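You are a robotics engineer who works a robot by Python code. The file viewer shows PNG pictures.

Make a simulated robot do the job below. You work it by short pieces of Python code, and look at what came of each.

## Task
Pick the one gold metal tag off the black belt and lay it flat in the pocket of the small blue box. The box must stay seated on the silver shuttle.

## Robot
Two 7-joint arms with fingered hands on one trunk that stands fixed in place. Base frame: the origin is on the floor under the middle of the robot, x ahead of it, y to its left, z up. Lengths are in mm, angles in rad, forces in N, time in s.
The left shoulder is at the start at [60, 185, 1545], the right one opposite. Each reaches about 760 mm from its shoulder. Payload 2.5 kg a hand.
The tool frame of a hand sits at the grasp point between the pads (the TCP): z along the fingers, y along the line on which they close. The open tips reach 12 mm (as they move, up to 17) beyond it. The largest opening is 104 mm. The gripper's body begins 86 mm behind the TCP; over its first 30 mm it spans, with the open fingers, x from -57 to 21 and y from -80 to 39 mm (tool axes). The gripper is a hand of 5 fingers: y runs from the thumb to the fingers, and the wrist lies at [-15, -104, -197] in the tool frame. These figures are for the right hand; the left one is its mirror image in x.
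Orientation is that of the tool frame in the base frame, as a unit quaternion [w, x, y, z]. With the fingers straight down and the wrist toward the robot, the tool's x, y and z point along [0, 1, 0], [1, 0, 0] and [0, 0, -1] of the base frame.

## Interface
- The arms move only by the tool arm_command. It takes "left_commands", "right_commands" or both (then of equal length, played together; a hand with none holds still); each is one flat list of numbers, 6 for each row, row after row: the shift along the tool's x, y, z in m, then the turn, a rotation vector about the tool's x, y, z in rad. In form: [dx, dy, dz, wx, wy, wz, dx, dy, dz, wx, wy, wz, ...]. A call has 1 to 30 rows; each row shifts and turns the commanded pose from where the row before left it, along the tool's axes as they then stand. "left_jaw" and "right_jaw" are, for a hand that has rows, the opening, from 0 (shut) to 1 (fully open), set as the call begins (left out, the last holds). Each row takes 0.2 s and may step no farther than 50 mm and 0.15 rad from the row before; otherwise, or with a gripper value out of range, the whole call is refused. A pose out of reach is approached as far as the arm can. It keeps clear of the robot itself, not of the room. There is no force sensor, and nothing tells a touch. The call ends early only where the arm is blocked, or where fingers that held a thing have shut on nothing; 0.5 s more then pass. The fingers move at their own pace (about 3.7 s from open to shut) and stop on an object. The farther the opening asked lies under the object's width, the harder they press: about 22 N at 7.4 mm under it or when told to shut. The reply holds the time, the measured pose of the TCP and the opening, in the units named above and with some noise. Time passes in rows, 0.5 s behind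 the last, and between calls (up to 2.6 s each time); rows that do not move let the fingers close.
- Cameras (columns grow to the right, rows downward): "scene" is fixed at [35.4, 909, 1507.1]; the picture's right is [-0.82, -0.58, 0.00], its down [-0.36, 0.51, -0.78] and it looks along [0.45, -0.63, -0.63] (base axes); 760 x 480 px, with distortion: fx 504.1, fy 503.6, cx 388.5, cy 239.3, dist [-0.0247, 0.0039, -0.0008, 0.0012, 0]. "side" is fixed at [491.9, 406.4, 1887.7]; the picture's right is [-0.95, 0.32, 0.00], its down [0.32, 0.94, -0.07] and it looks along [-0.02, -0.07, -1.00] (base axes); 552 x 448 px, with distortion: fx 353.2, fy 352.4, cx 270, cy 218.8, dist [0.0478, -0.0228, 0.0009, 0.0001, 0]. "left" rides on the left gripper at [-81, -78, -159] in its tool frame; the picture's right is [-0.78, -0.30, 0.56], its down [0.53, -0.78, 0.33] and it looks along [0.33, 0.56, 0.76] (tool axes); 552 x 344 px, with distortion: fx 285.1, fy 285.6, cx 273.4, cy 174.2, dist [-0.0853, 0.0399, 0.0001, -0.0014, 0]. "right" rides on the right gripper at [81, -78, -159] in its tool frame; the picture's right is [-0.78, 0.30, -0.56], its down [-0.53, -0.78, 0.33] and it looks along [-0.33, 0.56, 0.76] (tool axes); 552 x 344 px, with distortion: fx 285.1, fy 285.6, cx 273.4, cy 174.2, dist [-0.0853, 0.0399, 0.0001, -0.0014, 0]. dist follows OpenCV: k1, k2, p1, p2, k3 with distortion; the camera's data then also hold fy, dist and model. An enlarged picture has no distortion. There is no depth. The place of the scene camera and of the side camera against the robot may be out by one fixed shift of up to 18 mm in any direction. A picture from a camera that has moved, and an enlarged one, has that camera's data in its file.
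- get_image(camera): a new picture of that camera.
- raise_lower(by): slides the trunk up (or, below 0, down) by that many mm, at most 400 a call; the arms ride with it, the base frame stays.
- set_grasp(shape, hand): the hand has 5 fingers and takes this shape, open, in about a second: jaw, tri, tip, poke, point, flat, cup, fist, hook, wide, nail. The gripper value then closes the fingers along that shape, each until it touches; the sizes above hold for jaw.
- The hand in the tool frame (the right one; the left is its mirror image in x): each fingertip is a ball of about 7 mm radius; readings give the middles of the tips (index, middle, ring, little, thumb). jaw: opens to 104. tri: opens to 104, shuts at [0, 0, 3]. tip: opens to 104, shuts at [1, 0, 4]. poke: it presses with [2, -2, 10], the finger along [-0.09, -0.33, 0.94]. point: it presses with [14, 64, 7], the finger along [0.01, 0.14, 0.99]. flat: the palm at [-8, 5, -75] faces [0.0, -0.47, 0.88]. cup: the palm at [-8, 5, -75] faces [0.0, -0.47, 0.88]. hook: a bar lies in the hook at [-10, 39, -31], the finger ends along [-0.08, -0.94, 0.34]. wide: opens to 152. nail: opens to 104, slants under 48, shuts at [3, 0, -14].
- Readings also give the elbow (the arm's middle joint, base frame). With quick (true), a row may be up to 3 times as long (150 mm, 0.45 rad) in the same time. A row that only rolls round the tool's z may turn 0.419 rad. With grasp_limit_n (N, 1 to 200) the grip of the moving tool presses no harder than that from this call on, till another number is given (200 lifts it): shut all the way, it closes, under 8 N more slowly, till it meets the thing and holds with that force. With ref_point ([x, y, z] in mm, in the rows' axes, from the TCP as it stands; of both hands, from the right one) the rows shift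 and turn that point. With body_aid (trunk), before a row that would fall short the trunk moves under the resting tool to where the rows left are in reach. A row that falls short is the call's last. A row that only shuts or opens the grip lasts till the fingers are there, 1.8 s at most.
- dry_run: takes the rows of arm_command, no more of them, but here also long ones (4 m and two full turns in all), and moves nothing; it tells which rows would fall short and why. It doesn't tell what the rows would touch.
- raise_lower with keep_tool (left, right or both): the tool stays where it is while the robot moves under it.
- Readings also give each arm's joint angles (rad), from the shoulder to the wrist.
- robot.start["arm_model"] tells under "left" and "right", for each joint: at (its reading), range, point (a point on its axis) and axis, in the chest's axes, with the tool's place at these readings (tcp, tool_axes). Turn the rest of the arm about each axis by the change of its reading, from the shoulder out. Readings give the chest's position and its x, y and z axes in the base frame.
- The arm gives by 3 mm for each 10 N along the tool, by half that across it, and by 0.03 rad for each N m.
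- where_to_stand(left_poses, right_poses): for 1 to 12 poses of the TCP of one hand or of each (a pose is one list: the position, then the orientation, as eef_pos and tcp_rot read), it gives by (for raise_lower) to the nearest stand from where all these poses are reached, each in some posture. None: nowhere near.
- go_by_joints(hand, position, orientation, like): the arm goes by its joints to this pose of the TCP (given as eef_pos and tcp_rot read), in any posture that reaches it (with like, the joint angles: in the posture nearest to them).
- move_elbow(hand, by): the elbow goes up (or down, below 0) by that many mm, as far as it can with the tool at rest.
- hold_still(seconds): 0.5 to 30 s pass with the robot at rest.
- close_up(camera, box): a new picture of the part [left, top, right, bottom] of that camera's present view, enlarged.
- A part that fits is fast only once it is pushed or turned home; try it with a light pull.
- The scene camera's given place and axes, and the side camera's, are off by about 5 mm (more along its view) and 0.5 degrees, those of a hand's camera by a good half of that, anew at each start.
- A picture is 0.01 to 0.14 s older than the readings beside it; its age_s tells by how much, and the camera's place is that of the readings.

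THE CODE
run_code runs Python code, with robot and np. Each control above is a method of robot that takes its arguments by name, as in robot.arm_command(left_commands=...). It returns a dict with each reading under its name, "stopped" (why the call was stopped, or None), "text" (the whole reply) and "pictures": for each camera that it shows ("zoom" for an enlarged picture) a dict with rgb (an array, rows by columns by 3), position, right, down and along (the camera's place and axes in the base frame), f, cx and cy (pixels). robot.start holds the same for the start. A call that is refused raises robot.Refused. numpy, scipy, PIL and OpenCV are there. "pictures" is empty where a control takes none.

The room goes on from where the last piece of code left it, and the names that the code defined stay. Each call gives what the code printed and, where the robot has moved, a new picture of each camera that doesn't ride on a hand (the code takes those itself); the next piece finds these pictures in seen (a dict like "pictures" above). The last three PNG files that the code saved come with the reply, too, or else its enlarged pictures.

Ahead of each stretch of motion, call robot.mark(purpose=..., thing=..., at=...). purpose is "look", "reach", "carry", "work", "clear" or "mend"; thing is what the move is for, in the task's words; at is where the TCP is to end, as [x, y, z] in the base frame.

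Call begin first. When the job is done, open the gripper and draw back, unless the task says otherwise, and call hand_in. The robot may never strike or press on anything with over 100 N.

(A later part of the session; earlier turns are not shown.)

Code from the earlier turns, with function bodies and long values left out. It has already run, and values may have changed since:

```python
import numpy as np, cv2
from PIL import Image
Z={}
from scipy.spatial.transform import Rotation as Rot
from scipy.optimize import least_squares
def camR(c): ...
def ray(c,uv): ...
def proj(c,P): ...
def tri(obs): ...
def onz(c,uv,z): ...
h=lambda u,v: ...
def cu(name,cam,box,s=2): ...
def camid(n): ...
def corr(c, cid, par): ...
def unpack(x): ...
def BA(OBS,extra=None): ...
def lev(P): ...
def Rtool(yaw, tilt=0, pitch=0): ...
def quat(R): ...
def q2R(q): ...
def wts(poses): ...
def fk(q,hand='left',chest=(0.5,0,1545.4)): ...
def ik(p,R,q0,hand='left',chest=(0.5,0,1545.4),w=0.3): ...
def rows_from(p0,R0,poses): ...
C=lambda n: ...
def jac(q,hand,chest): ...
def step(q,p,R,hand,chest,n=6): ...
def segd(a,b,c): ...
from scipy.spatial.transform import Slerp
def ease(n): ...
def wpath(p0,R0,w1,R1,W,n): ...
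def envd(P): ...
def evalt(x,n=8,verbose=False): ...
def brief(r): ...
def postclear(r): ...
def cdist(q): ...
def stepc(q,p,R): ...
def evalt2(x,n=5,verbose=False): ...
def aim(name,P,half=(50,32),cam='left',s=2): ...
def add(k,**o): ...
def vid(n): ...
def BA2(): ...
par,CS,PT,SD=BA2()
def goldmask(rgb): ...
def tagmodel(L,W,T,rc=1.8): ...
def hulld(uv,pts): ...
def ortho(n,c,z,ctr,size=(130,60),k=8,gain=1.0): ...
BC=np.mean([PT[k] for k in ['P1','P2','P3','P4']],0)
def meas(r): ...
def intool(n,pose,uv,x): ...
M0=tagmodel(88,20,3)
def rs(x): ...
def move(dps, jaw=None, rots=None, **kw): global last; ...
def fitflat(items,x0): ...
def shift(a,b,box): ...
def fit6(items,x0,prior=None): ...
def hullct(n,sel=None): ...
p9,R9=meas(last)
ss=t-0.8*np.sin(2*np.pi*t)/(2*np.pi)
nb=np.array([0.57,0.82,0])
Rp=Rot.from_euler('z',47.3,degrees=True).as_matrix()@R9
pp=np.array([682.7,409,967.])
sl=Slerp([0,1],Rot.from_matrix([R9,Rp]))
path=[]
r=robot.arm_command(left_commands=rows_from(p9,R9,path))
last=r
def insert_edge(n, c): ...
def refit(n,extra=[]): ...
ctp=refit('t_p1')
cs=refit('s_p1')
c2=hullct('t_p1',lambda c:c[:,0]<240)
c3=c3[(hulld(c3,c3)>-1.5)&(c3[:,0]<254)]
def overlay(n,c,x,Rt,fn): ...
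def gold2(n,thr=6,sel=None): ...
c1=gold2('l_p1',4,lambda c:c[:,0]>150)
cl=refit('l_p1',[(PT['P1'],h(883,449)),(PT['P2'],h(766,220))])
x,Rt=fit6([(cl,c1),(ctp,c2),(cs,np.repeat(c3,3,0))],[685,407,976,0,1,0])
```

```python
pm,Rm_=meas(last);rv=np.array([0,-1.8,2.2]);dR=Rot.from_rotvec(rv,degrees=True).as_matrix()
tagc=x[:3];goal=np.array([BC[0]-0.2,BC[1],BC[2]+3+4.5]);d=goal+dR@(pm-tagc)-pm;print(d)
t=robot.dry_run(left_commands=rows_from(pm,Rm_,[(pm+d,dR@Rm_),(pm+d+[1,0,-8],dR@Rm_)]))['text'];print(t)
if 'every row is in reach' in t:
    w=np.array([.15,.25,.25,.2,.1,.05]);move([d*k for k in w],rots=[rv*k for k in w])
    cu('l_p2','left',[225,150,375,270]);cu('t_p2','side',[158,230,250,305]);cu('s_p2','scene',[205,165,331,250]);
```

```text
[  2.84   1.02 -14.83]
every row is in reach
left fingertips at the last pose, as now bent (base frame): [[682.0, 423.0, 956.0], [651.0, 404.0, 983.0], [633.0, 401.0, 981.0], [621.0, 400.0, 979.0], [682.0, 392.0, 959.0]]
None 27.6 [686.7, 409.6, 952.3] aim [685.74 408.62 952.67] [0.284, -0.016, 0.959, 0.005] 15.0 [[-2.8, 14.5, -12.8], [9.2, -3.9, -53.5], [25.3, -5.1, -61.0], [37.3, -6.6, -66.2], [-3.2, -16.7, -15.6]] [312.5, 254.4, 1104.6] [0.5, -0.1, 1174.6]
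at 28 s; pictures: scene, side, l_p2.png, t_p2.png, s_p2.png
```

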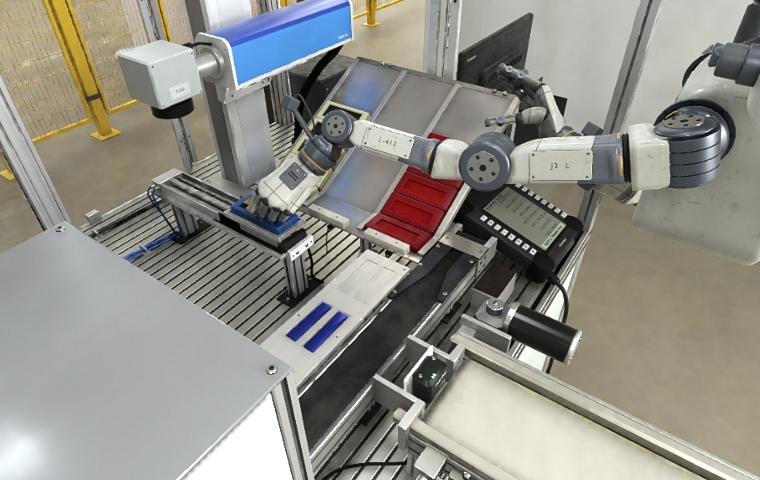

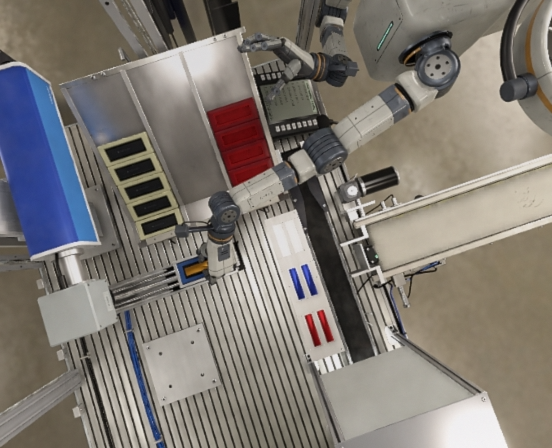

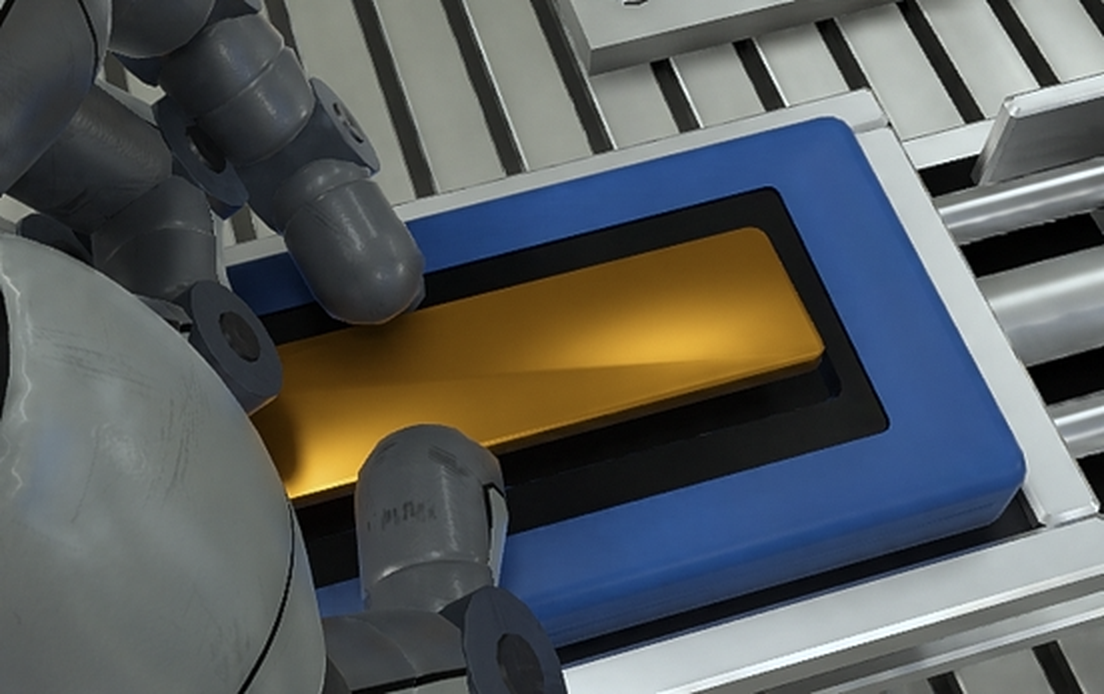

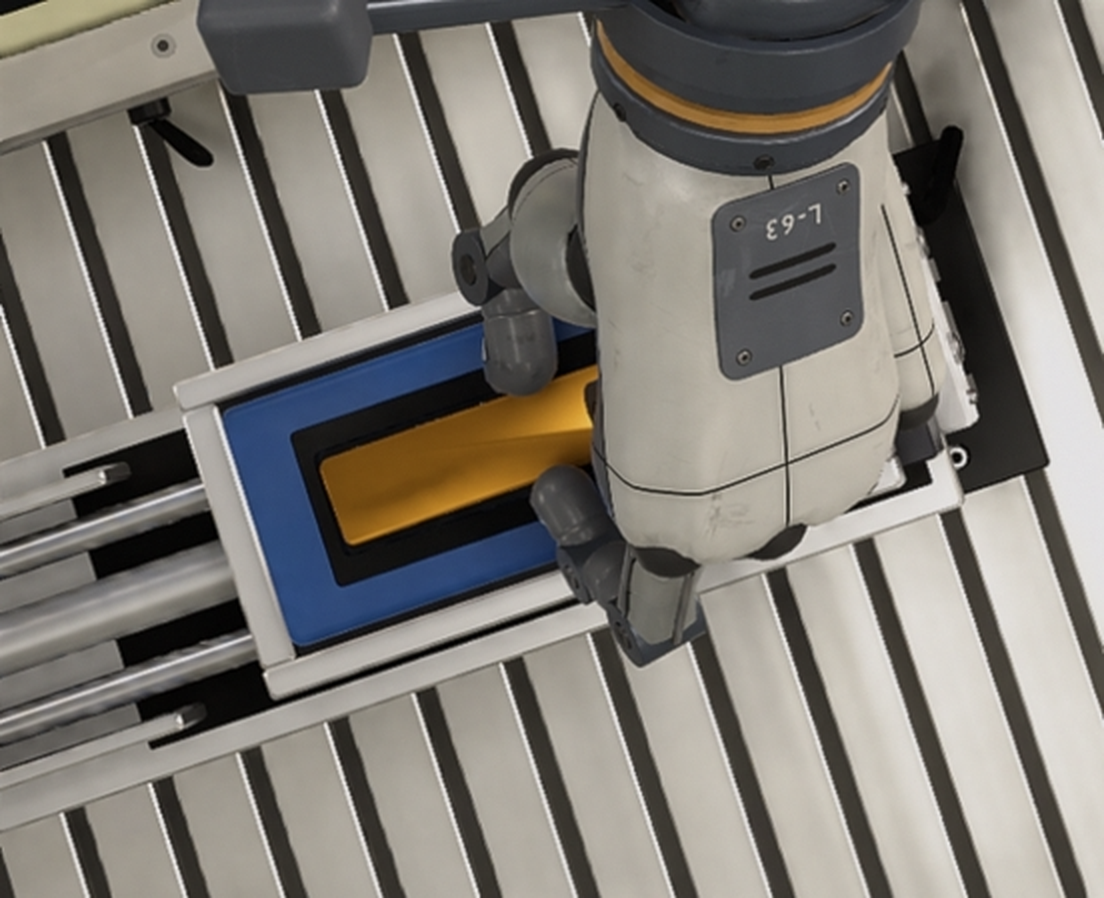

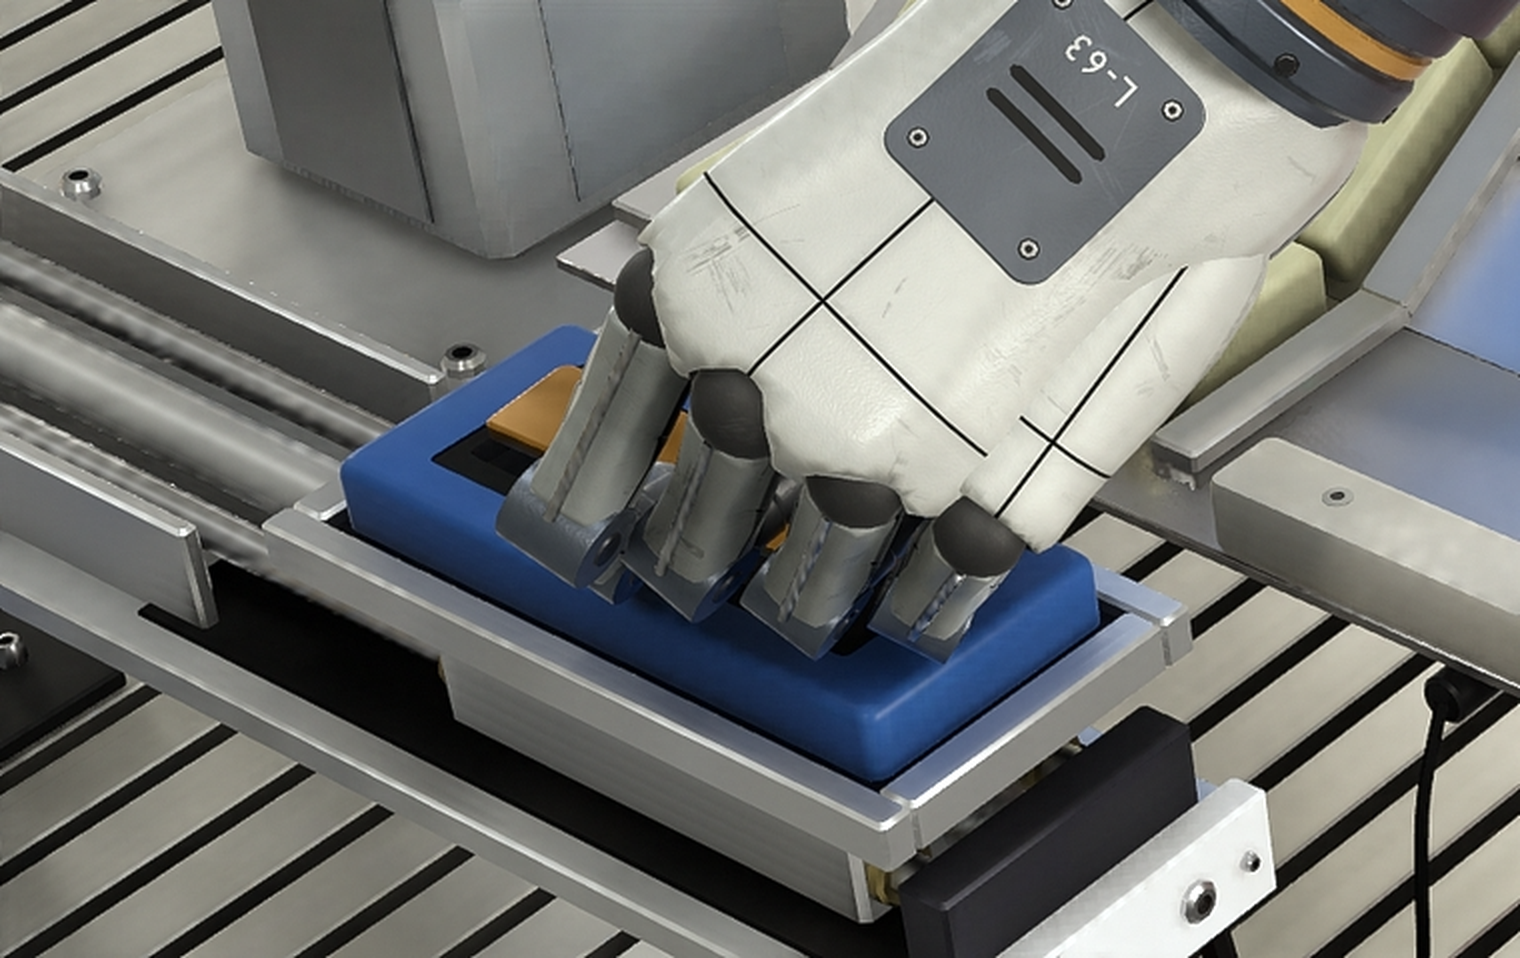

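```python
def refit2(n,E,extra):
    c0=C(n);Pc=[PT[k] for k in ['P1','P2','P3','P4']]
    def cam(x):
        c=dict(c0);c['position']=c0['position']+x[:3];c['right'],c['down'],c['along']=(camR(c0)@Rot.from_rotvec(x[3:]/1000).as_matrix()).T;return c
    def rs(x):
        c=cam(x);uv=proj(c,np.array(Pc));o=[]
        for i,p in E:
            e=uv[(i+1)%4]-uv[i];d=np.array(p)-uv[i];o.append((e[0]*d[1]-e[1]*d[0])/np.linalg.norm(e))
        for P,p in extra: o+=list((proj(c,P)-p))
        return np.r_[o,x[:3]/2,x[3:]/3]
    s=least_squares(rs,np.zeros(6),loss='soft_l1');print(n,np.bincount([e[0] for e in E]+[0],minlength=4),s.x,np.median(np.abs(s.fun)));return cam(s.x)
ex=[(PT['P1'],h(890,429)),(PT['P2'],h(774,184))]
cl=refit2('l_p2',[],ex);cl=refit2('l_p2',insert_edge('l_p2',cl),ex);ctp=refit('t_p2');cs=refit('s_p2')
c1=gold2('l_p2',6,lambda c:c[:,0]>150);c2=hullct('t_p2',lambda c:c[:,0]<245);c3=goldmask(Z['s_p2']['rgb'][175:235,235:295])+[235,175];c3=c3[(hulld(c3,c3)>-1.5)&((c3[:,0]<268)|((c3[:,1]<195)&(c3[:,0]<284)))]
x,Rt=fit6([(cl,c1),(ctp,c2),(cs,np.repeat(c3,3,0))],[685,407,962,0,0,0]);print(x[:3]-BC)
Mb=np.array([[44,10,-3],[44,-10,-3],[-44,-10,-3],[-44,10,-3]])@Rt.T+x[:3]-BC;print(Mb)
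overlay('l_p2',cl,x,Rt,'o1.png');overlay('t_p2',ctp,x,Rt,'o2.png')
```

```text
l_p2 [1 0 0 0] [-2.43  1.49 -1.12 -0.01 -0.82  0.25] 0.2567464980939237
l_p2 [21 19  0 20] [-2.26  2.21 -2.59  0.44 -0.05  1.48] 0.10285061663756778
t_p2 [ 9 19  0 18] [ 0.47 -0.   -3.23 -0.08 -0.06  0.14] 0.3062245010223572
s_p2 [6 6 1 0] [ 0.67 -0.39 -0.16 -0.23  0.29 -0.37] 0.11057933119464376
fit [684.99 406.99 961.69   0.34   1.16  -5.24] 0.3083461485529142
[-0.67 -0.13  6.83]
[[ 43.19   9.82   2.04]
 [ 43.34 -10.1    3.87]
 [-44.64 -10.63   5.65]
 [-44.79   9.29   3.82]]
at 28 s; pictures: o1.png, o2.png
```

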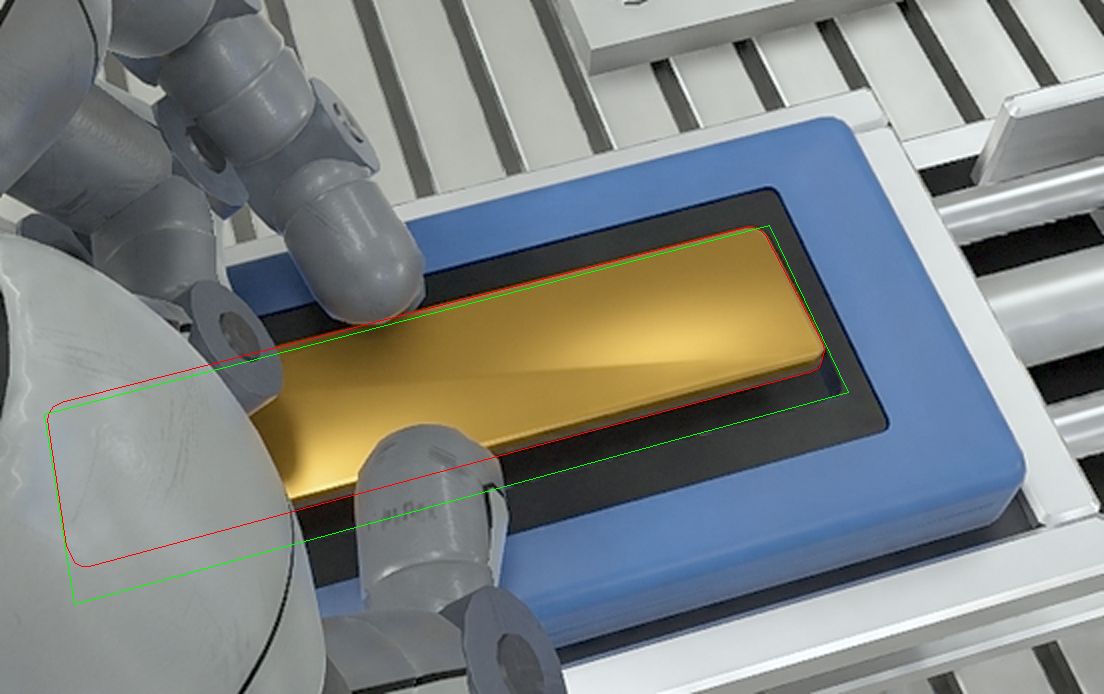

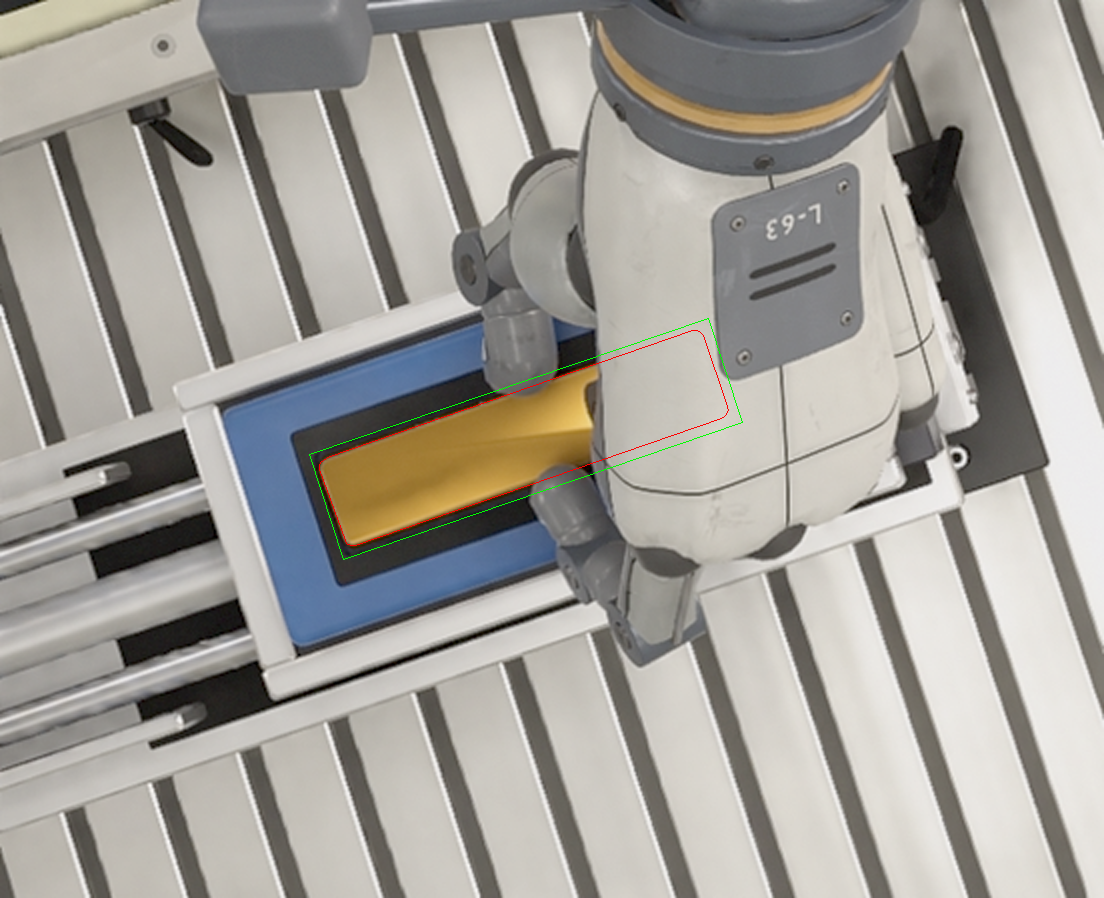

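```python
robot.mark(purpose='carry',thing='gold metal tag',at=[686,409,949])
move([[.15,.15,-1.7],[.15,.15,-1.1],[0,0,-.7]])
cu('l_p3','left',[225,150,375,270]);cu('t_p3','side',[158,230,250,305]);cu('s_p3','scene',[205,165,331,250]);
print('index',shift('l_p2','l_p3',(300,190,400,300)),'thumb',shift('l_p2','l_p3',(370,440,500,600)),'tag',shift('l_p2','l_p3',(720,220,830,370)),'box',shift('l_p2','l_p3',(840,380,920,460)))
ctp=refit('t_p3');cs=refit('s_p3');cl=refit2('l_p3',[],[(PT['P1'],np.array(h(890,429))+shift('l_p2','l_p3',(840,380,920,460))/2),(PT['P2'],np.array(h(774,184))+shift('l_p2','l_p3',(740,160,810,210))/2)]);cl=refit2('l_p3',insert_edge('l_p3',cl),[])
c1=gold2('l_p3',6,lambda c:c[:,0]>150);c2=hullct('t_p3',lambda c:c[:,0]<245);c3=goldmask(Z['s_p3']['rgb'][175:240,235:295])+[235,175];c3=c3[(hulld(c3,c3)>-1.5)&((c3[:,0]<268)|((c3[:,1]<202)&(c3[:,0]<284)))]
x,Rt=fit6([(cl,c1),(ctp,c2),(cs,np.repeat(c3,3,0))],[685,407,959,0,0,0]);print(np.array([[44,10,-3],[44,-10,-3],[-44,-10,-3],[-44,10,-3]])@Rt.T+x[:3]-BC)
```

```text
None 28.4 [685.8, 408.5, 948.6] aim [687.  409.9 948.8] [0.284, -0.016, 0.959, 0.005] 14.2 [[-3.4, 13.3, -12.9], [9.2, -3.9, -53.5], [25.3, -5.1, -61.0], [37.3, -6.6, -66.2], [-2.8, -16.4, -15.1]] [314.2, 249.4, 1108.0] [0.5, -0.1, 1174.6]
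index [ 0.72 -2.36] thumb [5.88 2.22] tag [ -0.36 -12.02] box [ 7.24 -9.46]
t_p3 [12 19  0 18] [ 0.45  0.01 -2.9  -0.09 -0.04  0.18] 0.30435413598059236
s_p3 [5 7 0 0] [-0.06 -0.02 -0.07 -0.05  0.08  0.03] 0.032164754356915876
l_p3 [1 0 0 0] [-0.85  1.08 -1.84 -0.26 -0.5   0.12] 0.32027290945658304
l_p3 [21 21  0 20] [-0.47  1.93 -3.98  0.5   0.07 -0.36] 0.11920884711658808
fit [685.42 406.7  958.     2.43   0.58  -1.26] 0.3812351070657911
[[ 43.26  11.37  -0.53]
 [ 44.11  -8.6   -0.09]
 [-43.8  -12.33   0.8 ]
 [-44.65   7.64   0.36]]
at 28 s; pictures: scene, side, l_p3.png, t_p3.png, s_p3.png
```

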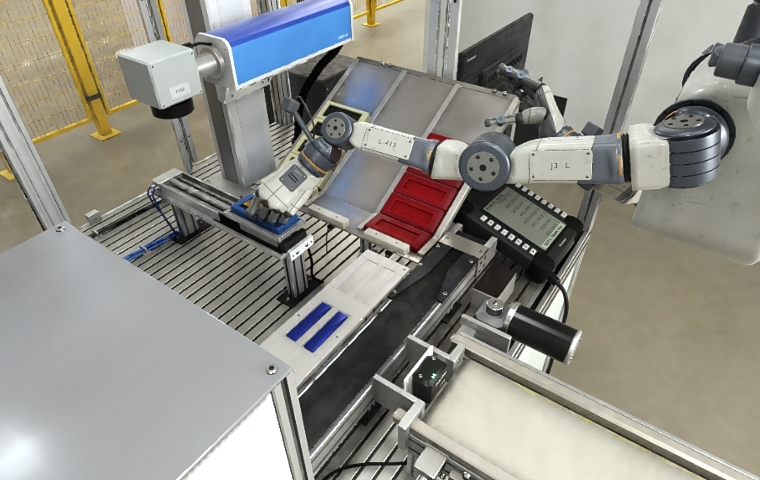

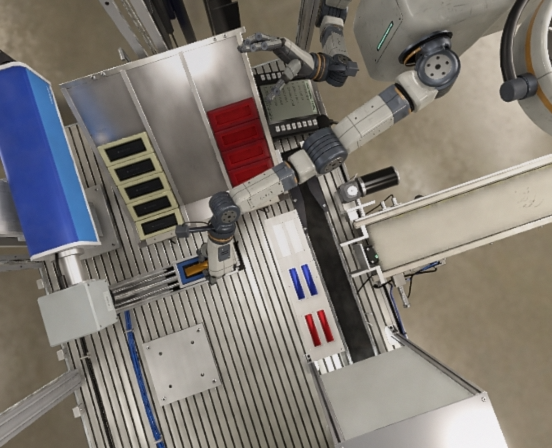

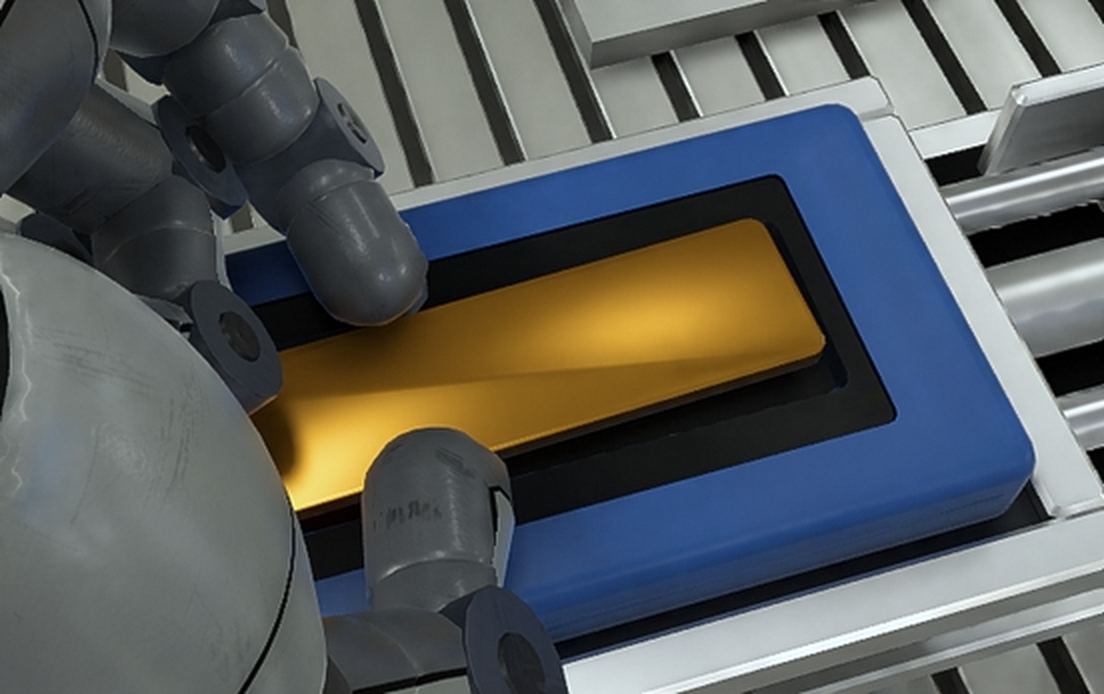

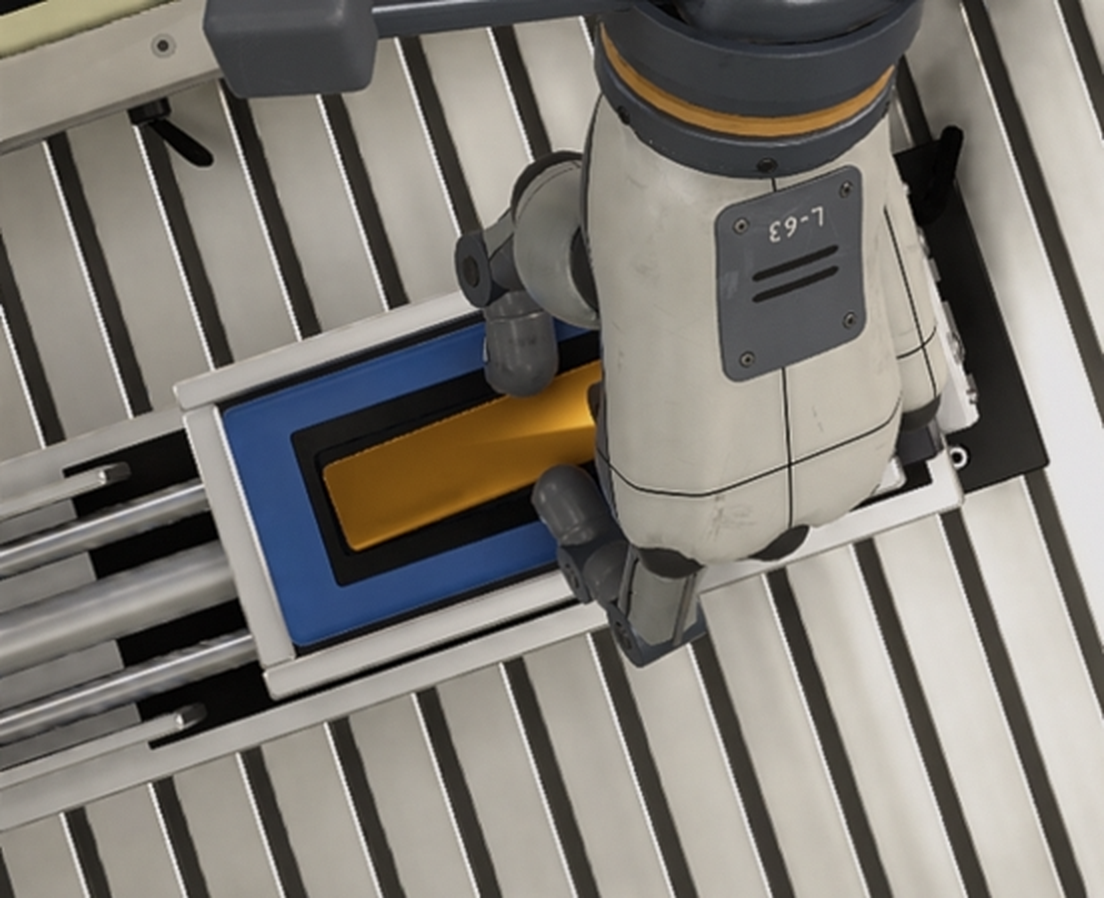

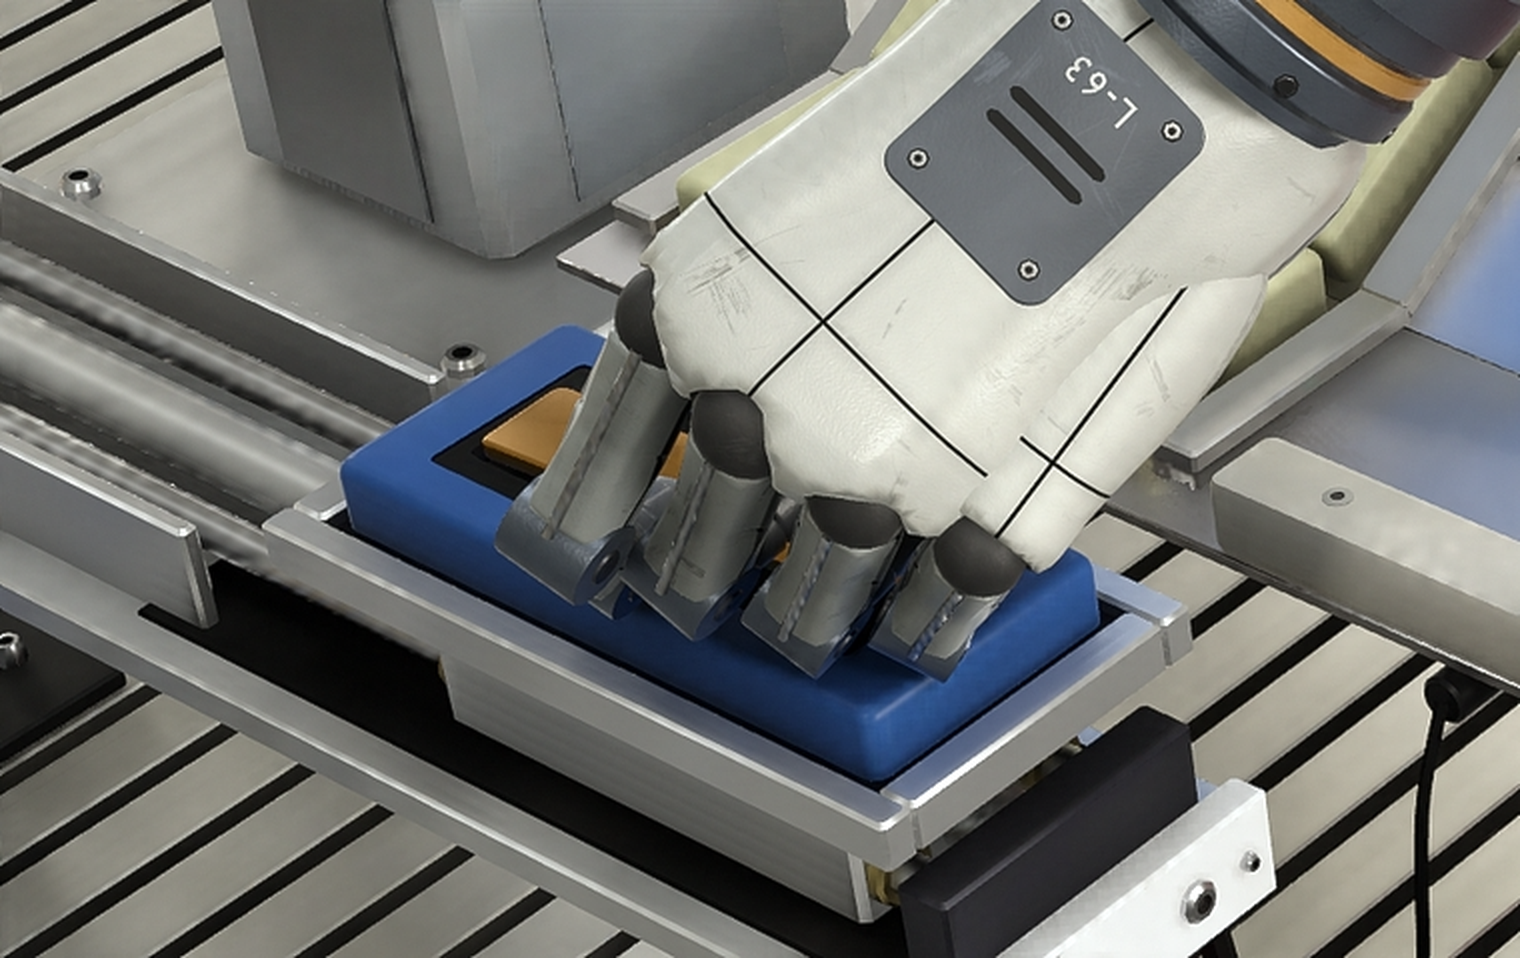

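```python
move([[0,.2,.35],[0,.2,.15]],rots=[[0,0,-.8],[0,0,-.8]])
def check(tag):
    l,t,s_='l_'+tag,'t_'+tag,'s_'+tag
    cu(l,'left',[225,150,375,270]);cu(t,'side',[158,230,250,305]);cu(s_,'scene',[205,165,331,250]);
    print('index',shift('l_p2',l,(300,190,400,300)),'thumb',shift('l_p2',l,(370,440,500,600)),'tag',shift('l_p2',l,(720,220,830,370)),'box',shift('l_p2',l,(840,380,920,460)))
    ctp=refit(t);cs=refit(s_);cl=refit2(l,[],[(PT['P1'],np.array(h(890,429))+shift('l_p2',l,(840,380,920,460))/2),(PT['P2'],np.array(h(774,184))+shift('l_p2',l,(740,160,810,210))/2)]);cl=refit2(l,insert_edge(l,cl),[])
    c1=gold2(l,6,lambda c:c[:,0]>150);c2=hullct(t,lambda c:c[:,0]<245);c3=goldmask(Z[s_]['rgb'][175:245,235:295])+[235,175];c3=c3[(hulld(c3,c3)>-1.5)&((c3[:,0]<268)|((c3[:,1]<202)&(c3[:,0]<284)))]
    x,Rt=fit6([(cl,c1),(ctp,c2),(cs,np.repeat(c3,3,0))],[685,407,959,0,0,0]);print(np.array([[44,10,-3],[44,-10,-3],[-44,-10,-3],[-44,10,-3]])@Rt.T+x[:3]-BC)
    return x,Rt
x,Rt=check('p4')
```

```text
None 29.1 [686.3, 409.0, 948.6] aim [685.8 408.9 949.1] [0.284, -0.004, 0.959, 0.0] 14.2 [[-3.4, 13.3, -12.9], [9.2, -3.9, -53.5], [25.3, -5.1, -61.0], [37.3, -6.6, -66.2], [-2.8, -16.4, -15.1]] [311.6, 250.9, 1102.3] [0.5, -0.0, 1174.6]
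index [ 1.33 -0.76] thumb [6.49 2.48] tag [ -2.15 -13.68] box [  3.79 -14.55]
t_p4 [ 7 19  0 18] [ 0.41 -0.04 -2.87 -0.03 -0.03  0.05] 0.3002491131710285
s_p4 [4 5 0 0] [-0.07 -0.05 -0.04 -0.04  0.09 -0.01] 0.026446248335190953
l_p4 [1 0 0 0] [-1.91  0.68 -1.36 -0.45 -0.91 -0.15] 0.32122908954436086
l_p4 [21 21  0 20] [-1.72  1.28 -3.17  0.51 -0.2  -0.4 ] 0.12378820812741963
fit [685.67 407.06 958.18   1.12   0.03  -1.35] 0.43636983300967813
[[ 43.81  10.73   0.06]
 [ 44.2   -9.26   0.53]
 [-43.78 -10.98   0.57]
 [-44.18   9.01   0.1 ]]
at 29 s; pictures: scene, side, l_p4.png, t_p4.png, s_p4.png
```

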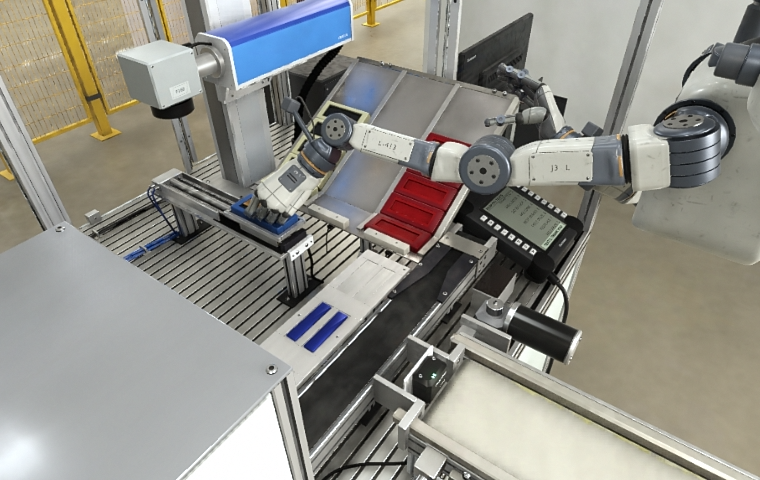

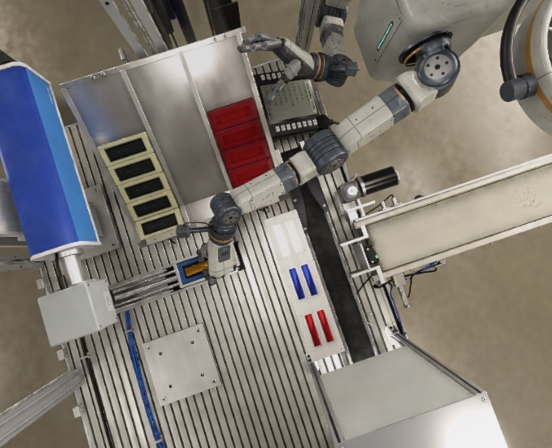

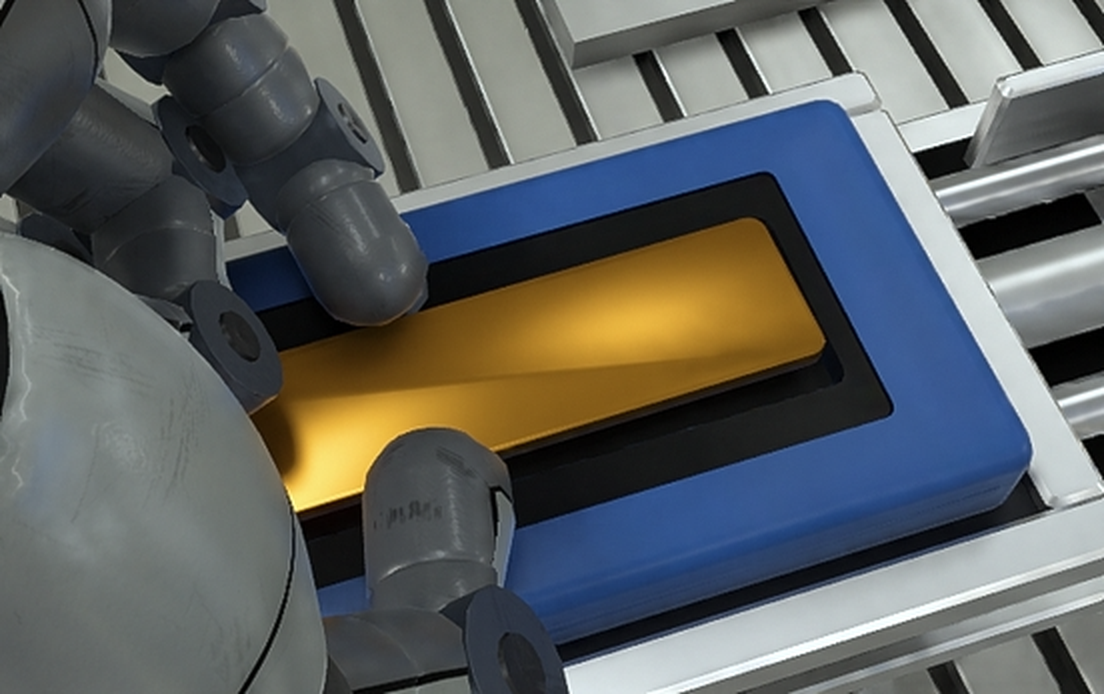

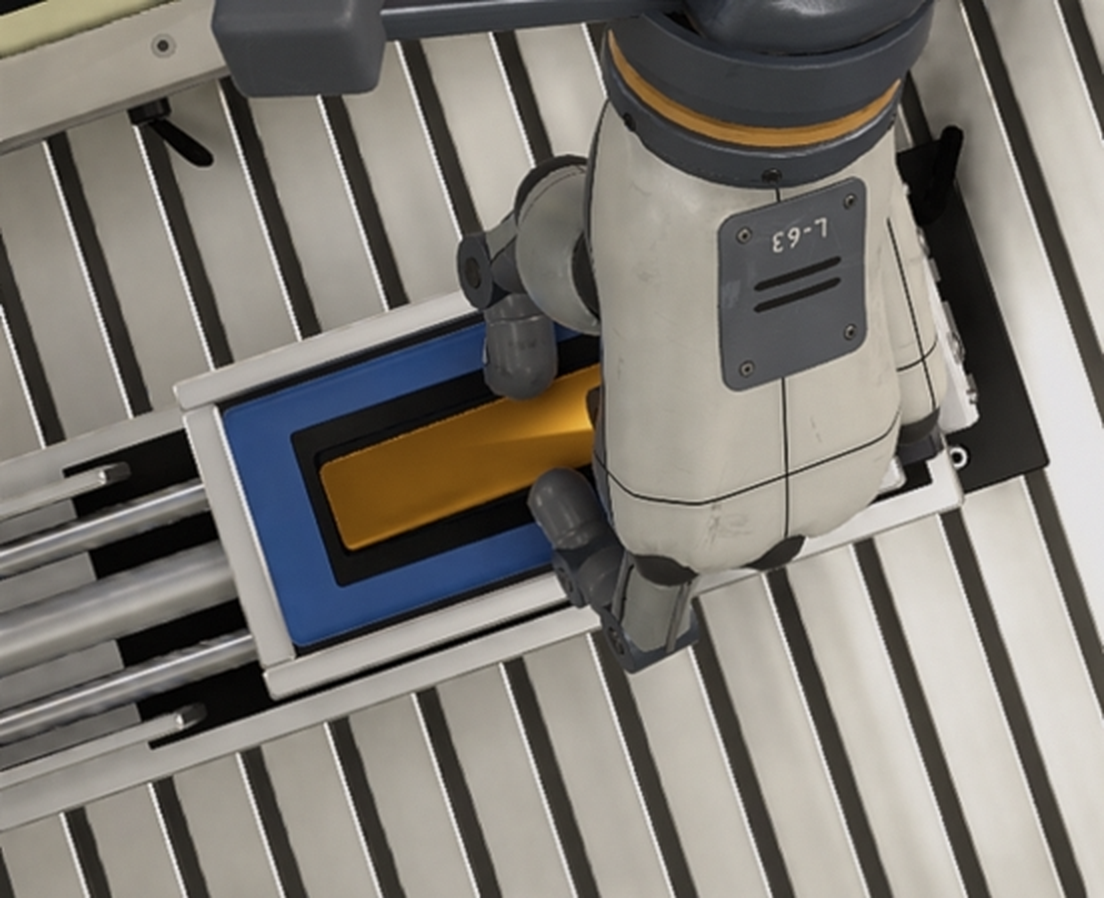

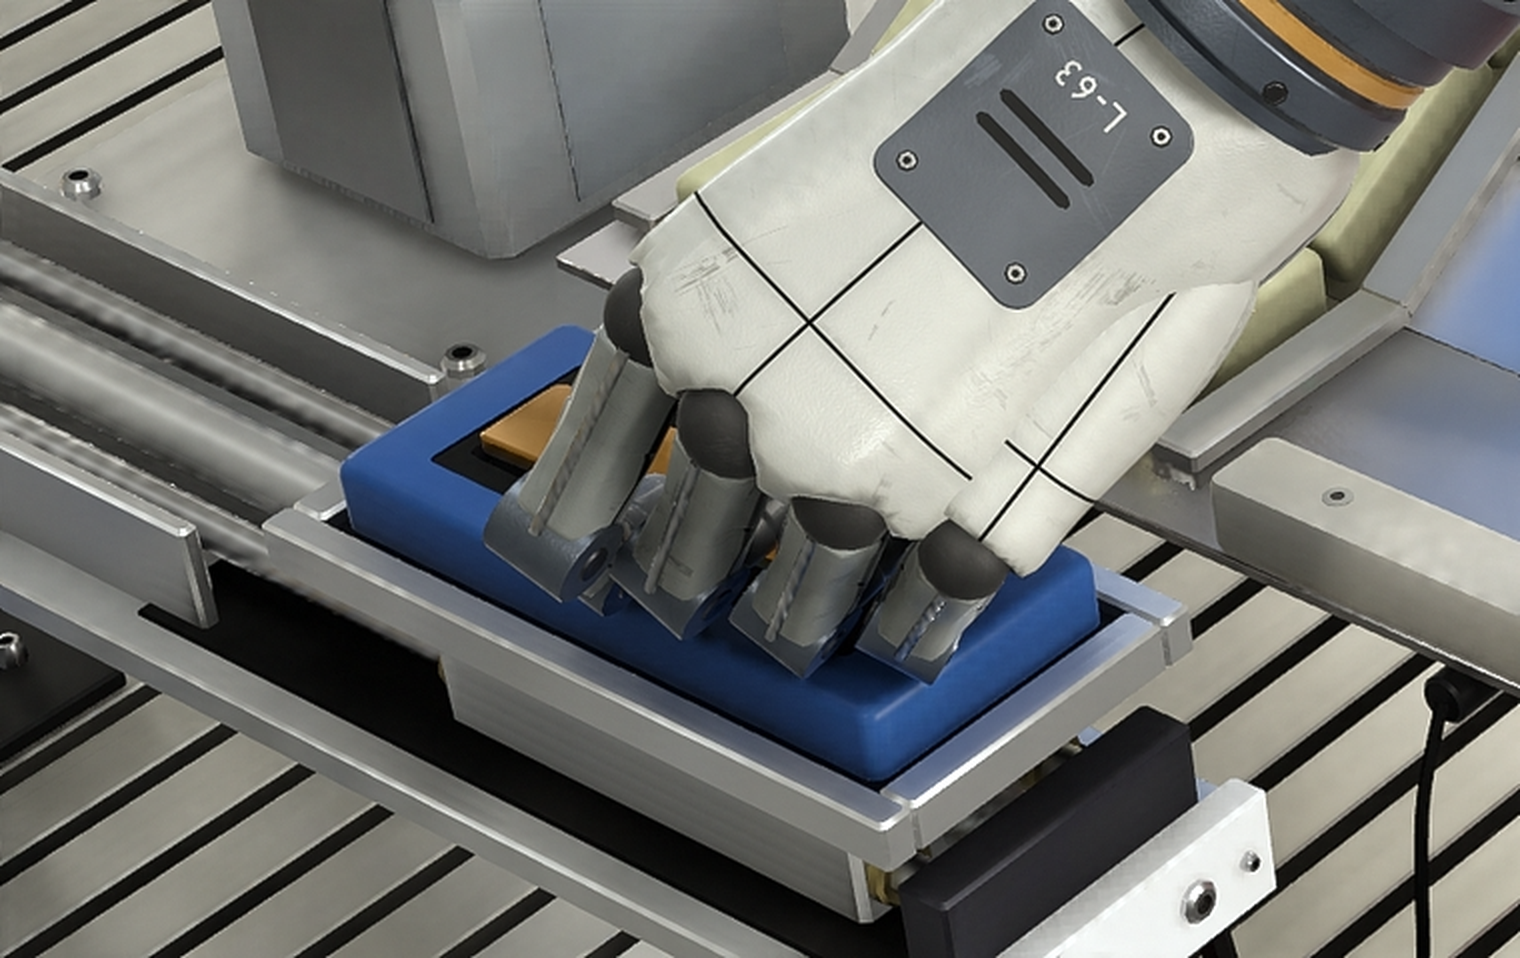

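```python
robot.mark(purpose='clear',thing='gold metal tag',at=[686,409,949])
move([[0,0,0]],jaw=27/104)
x,Rt=check('p5')
```

```text
None 30.4 [687.4, 410.1, 950.2] aim [686.3 409.  948.6] [0.284, -0.005, 0.959, 0.001] 27.3 [[-2.0, 20.4, -14.4], [8.3, -4.3, -48.0], [25.7, -5.4, -57.5], [36.5, -7.0, -62.8], [-2.0, -22.3, -15.2]] [311.6, 250.9, 1102.3] [0.5, -0.1, 1174.6]
index [-123.12 -194.75] thumb [12.99 49.3 ] tag [-17.86 -12.41] box [  2.57 -11.08]
t_p5 [17 19  0 18] [ 0.38 -0.01 -2.52 -0.07  0.02  0.33] 0.23927397136354447
s_p5 [15  4  0  0] [-0.07 -0.04 -0.05 -0.03  0.08 -0.03] 0.016404822164390914
l_p5 [1 0 0 0] [-1.9   0.74 -1.37 -0.44 -0.91 -0.15] 0.3358300589451516
l_p5 [21 22  0 21] [-1.75  1.26 -3.01  0.52 -0.27 -0.2 ] 0.1516920723490784
fit [685.69 406.81 953.17   1.29  -0.34  -0.07] 0.3376386555763702
[[ 43.81  10.67  -4.45]
 [ 44.26  -9.32  -4.42]
 [-43.72 -11.3   -4.94]
 [-44.17   8.7   -4.97]]
at 30 s; pictures: scene, side, l_p5.png, t_p5.png, s_p5.png
```

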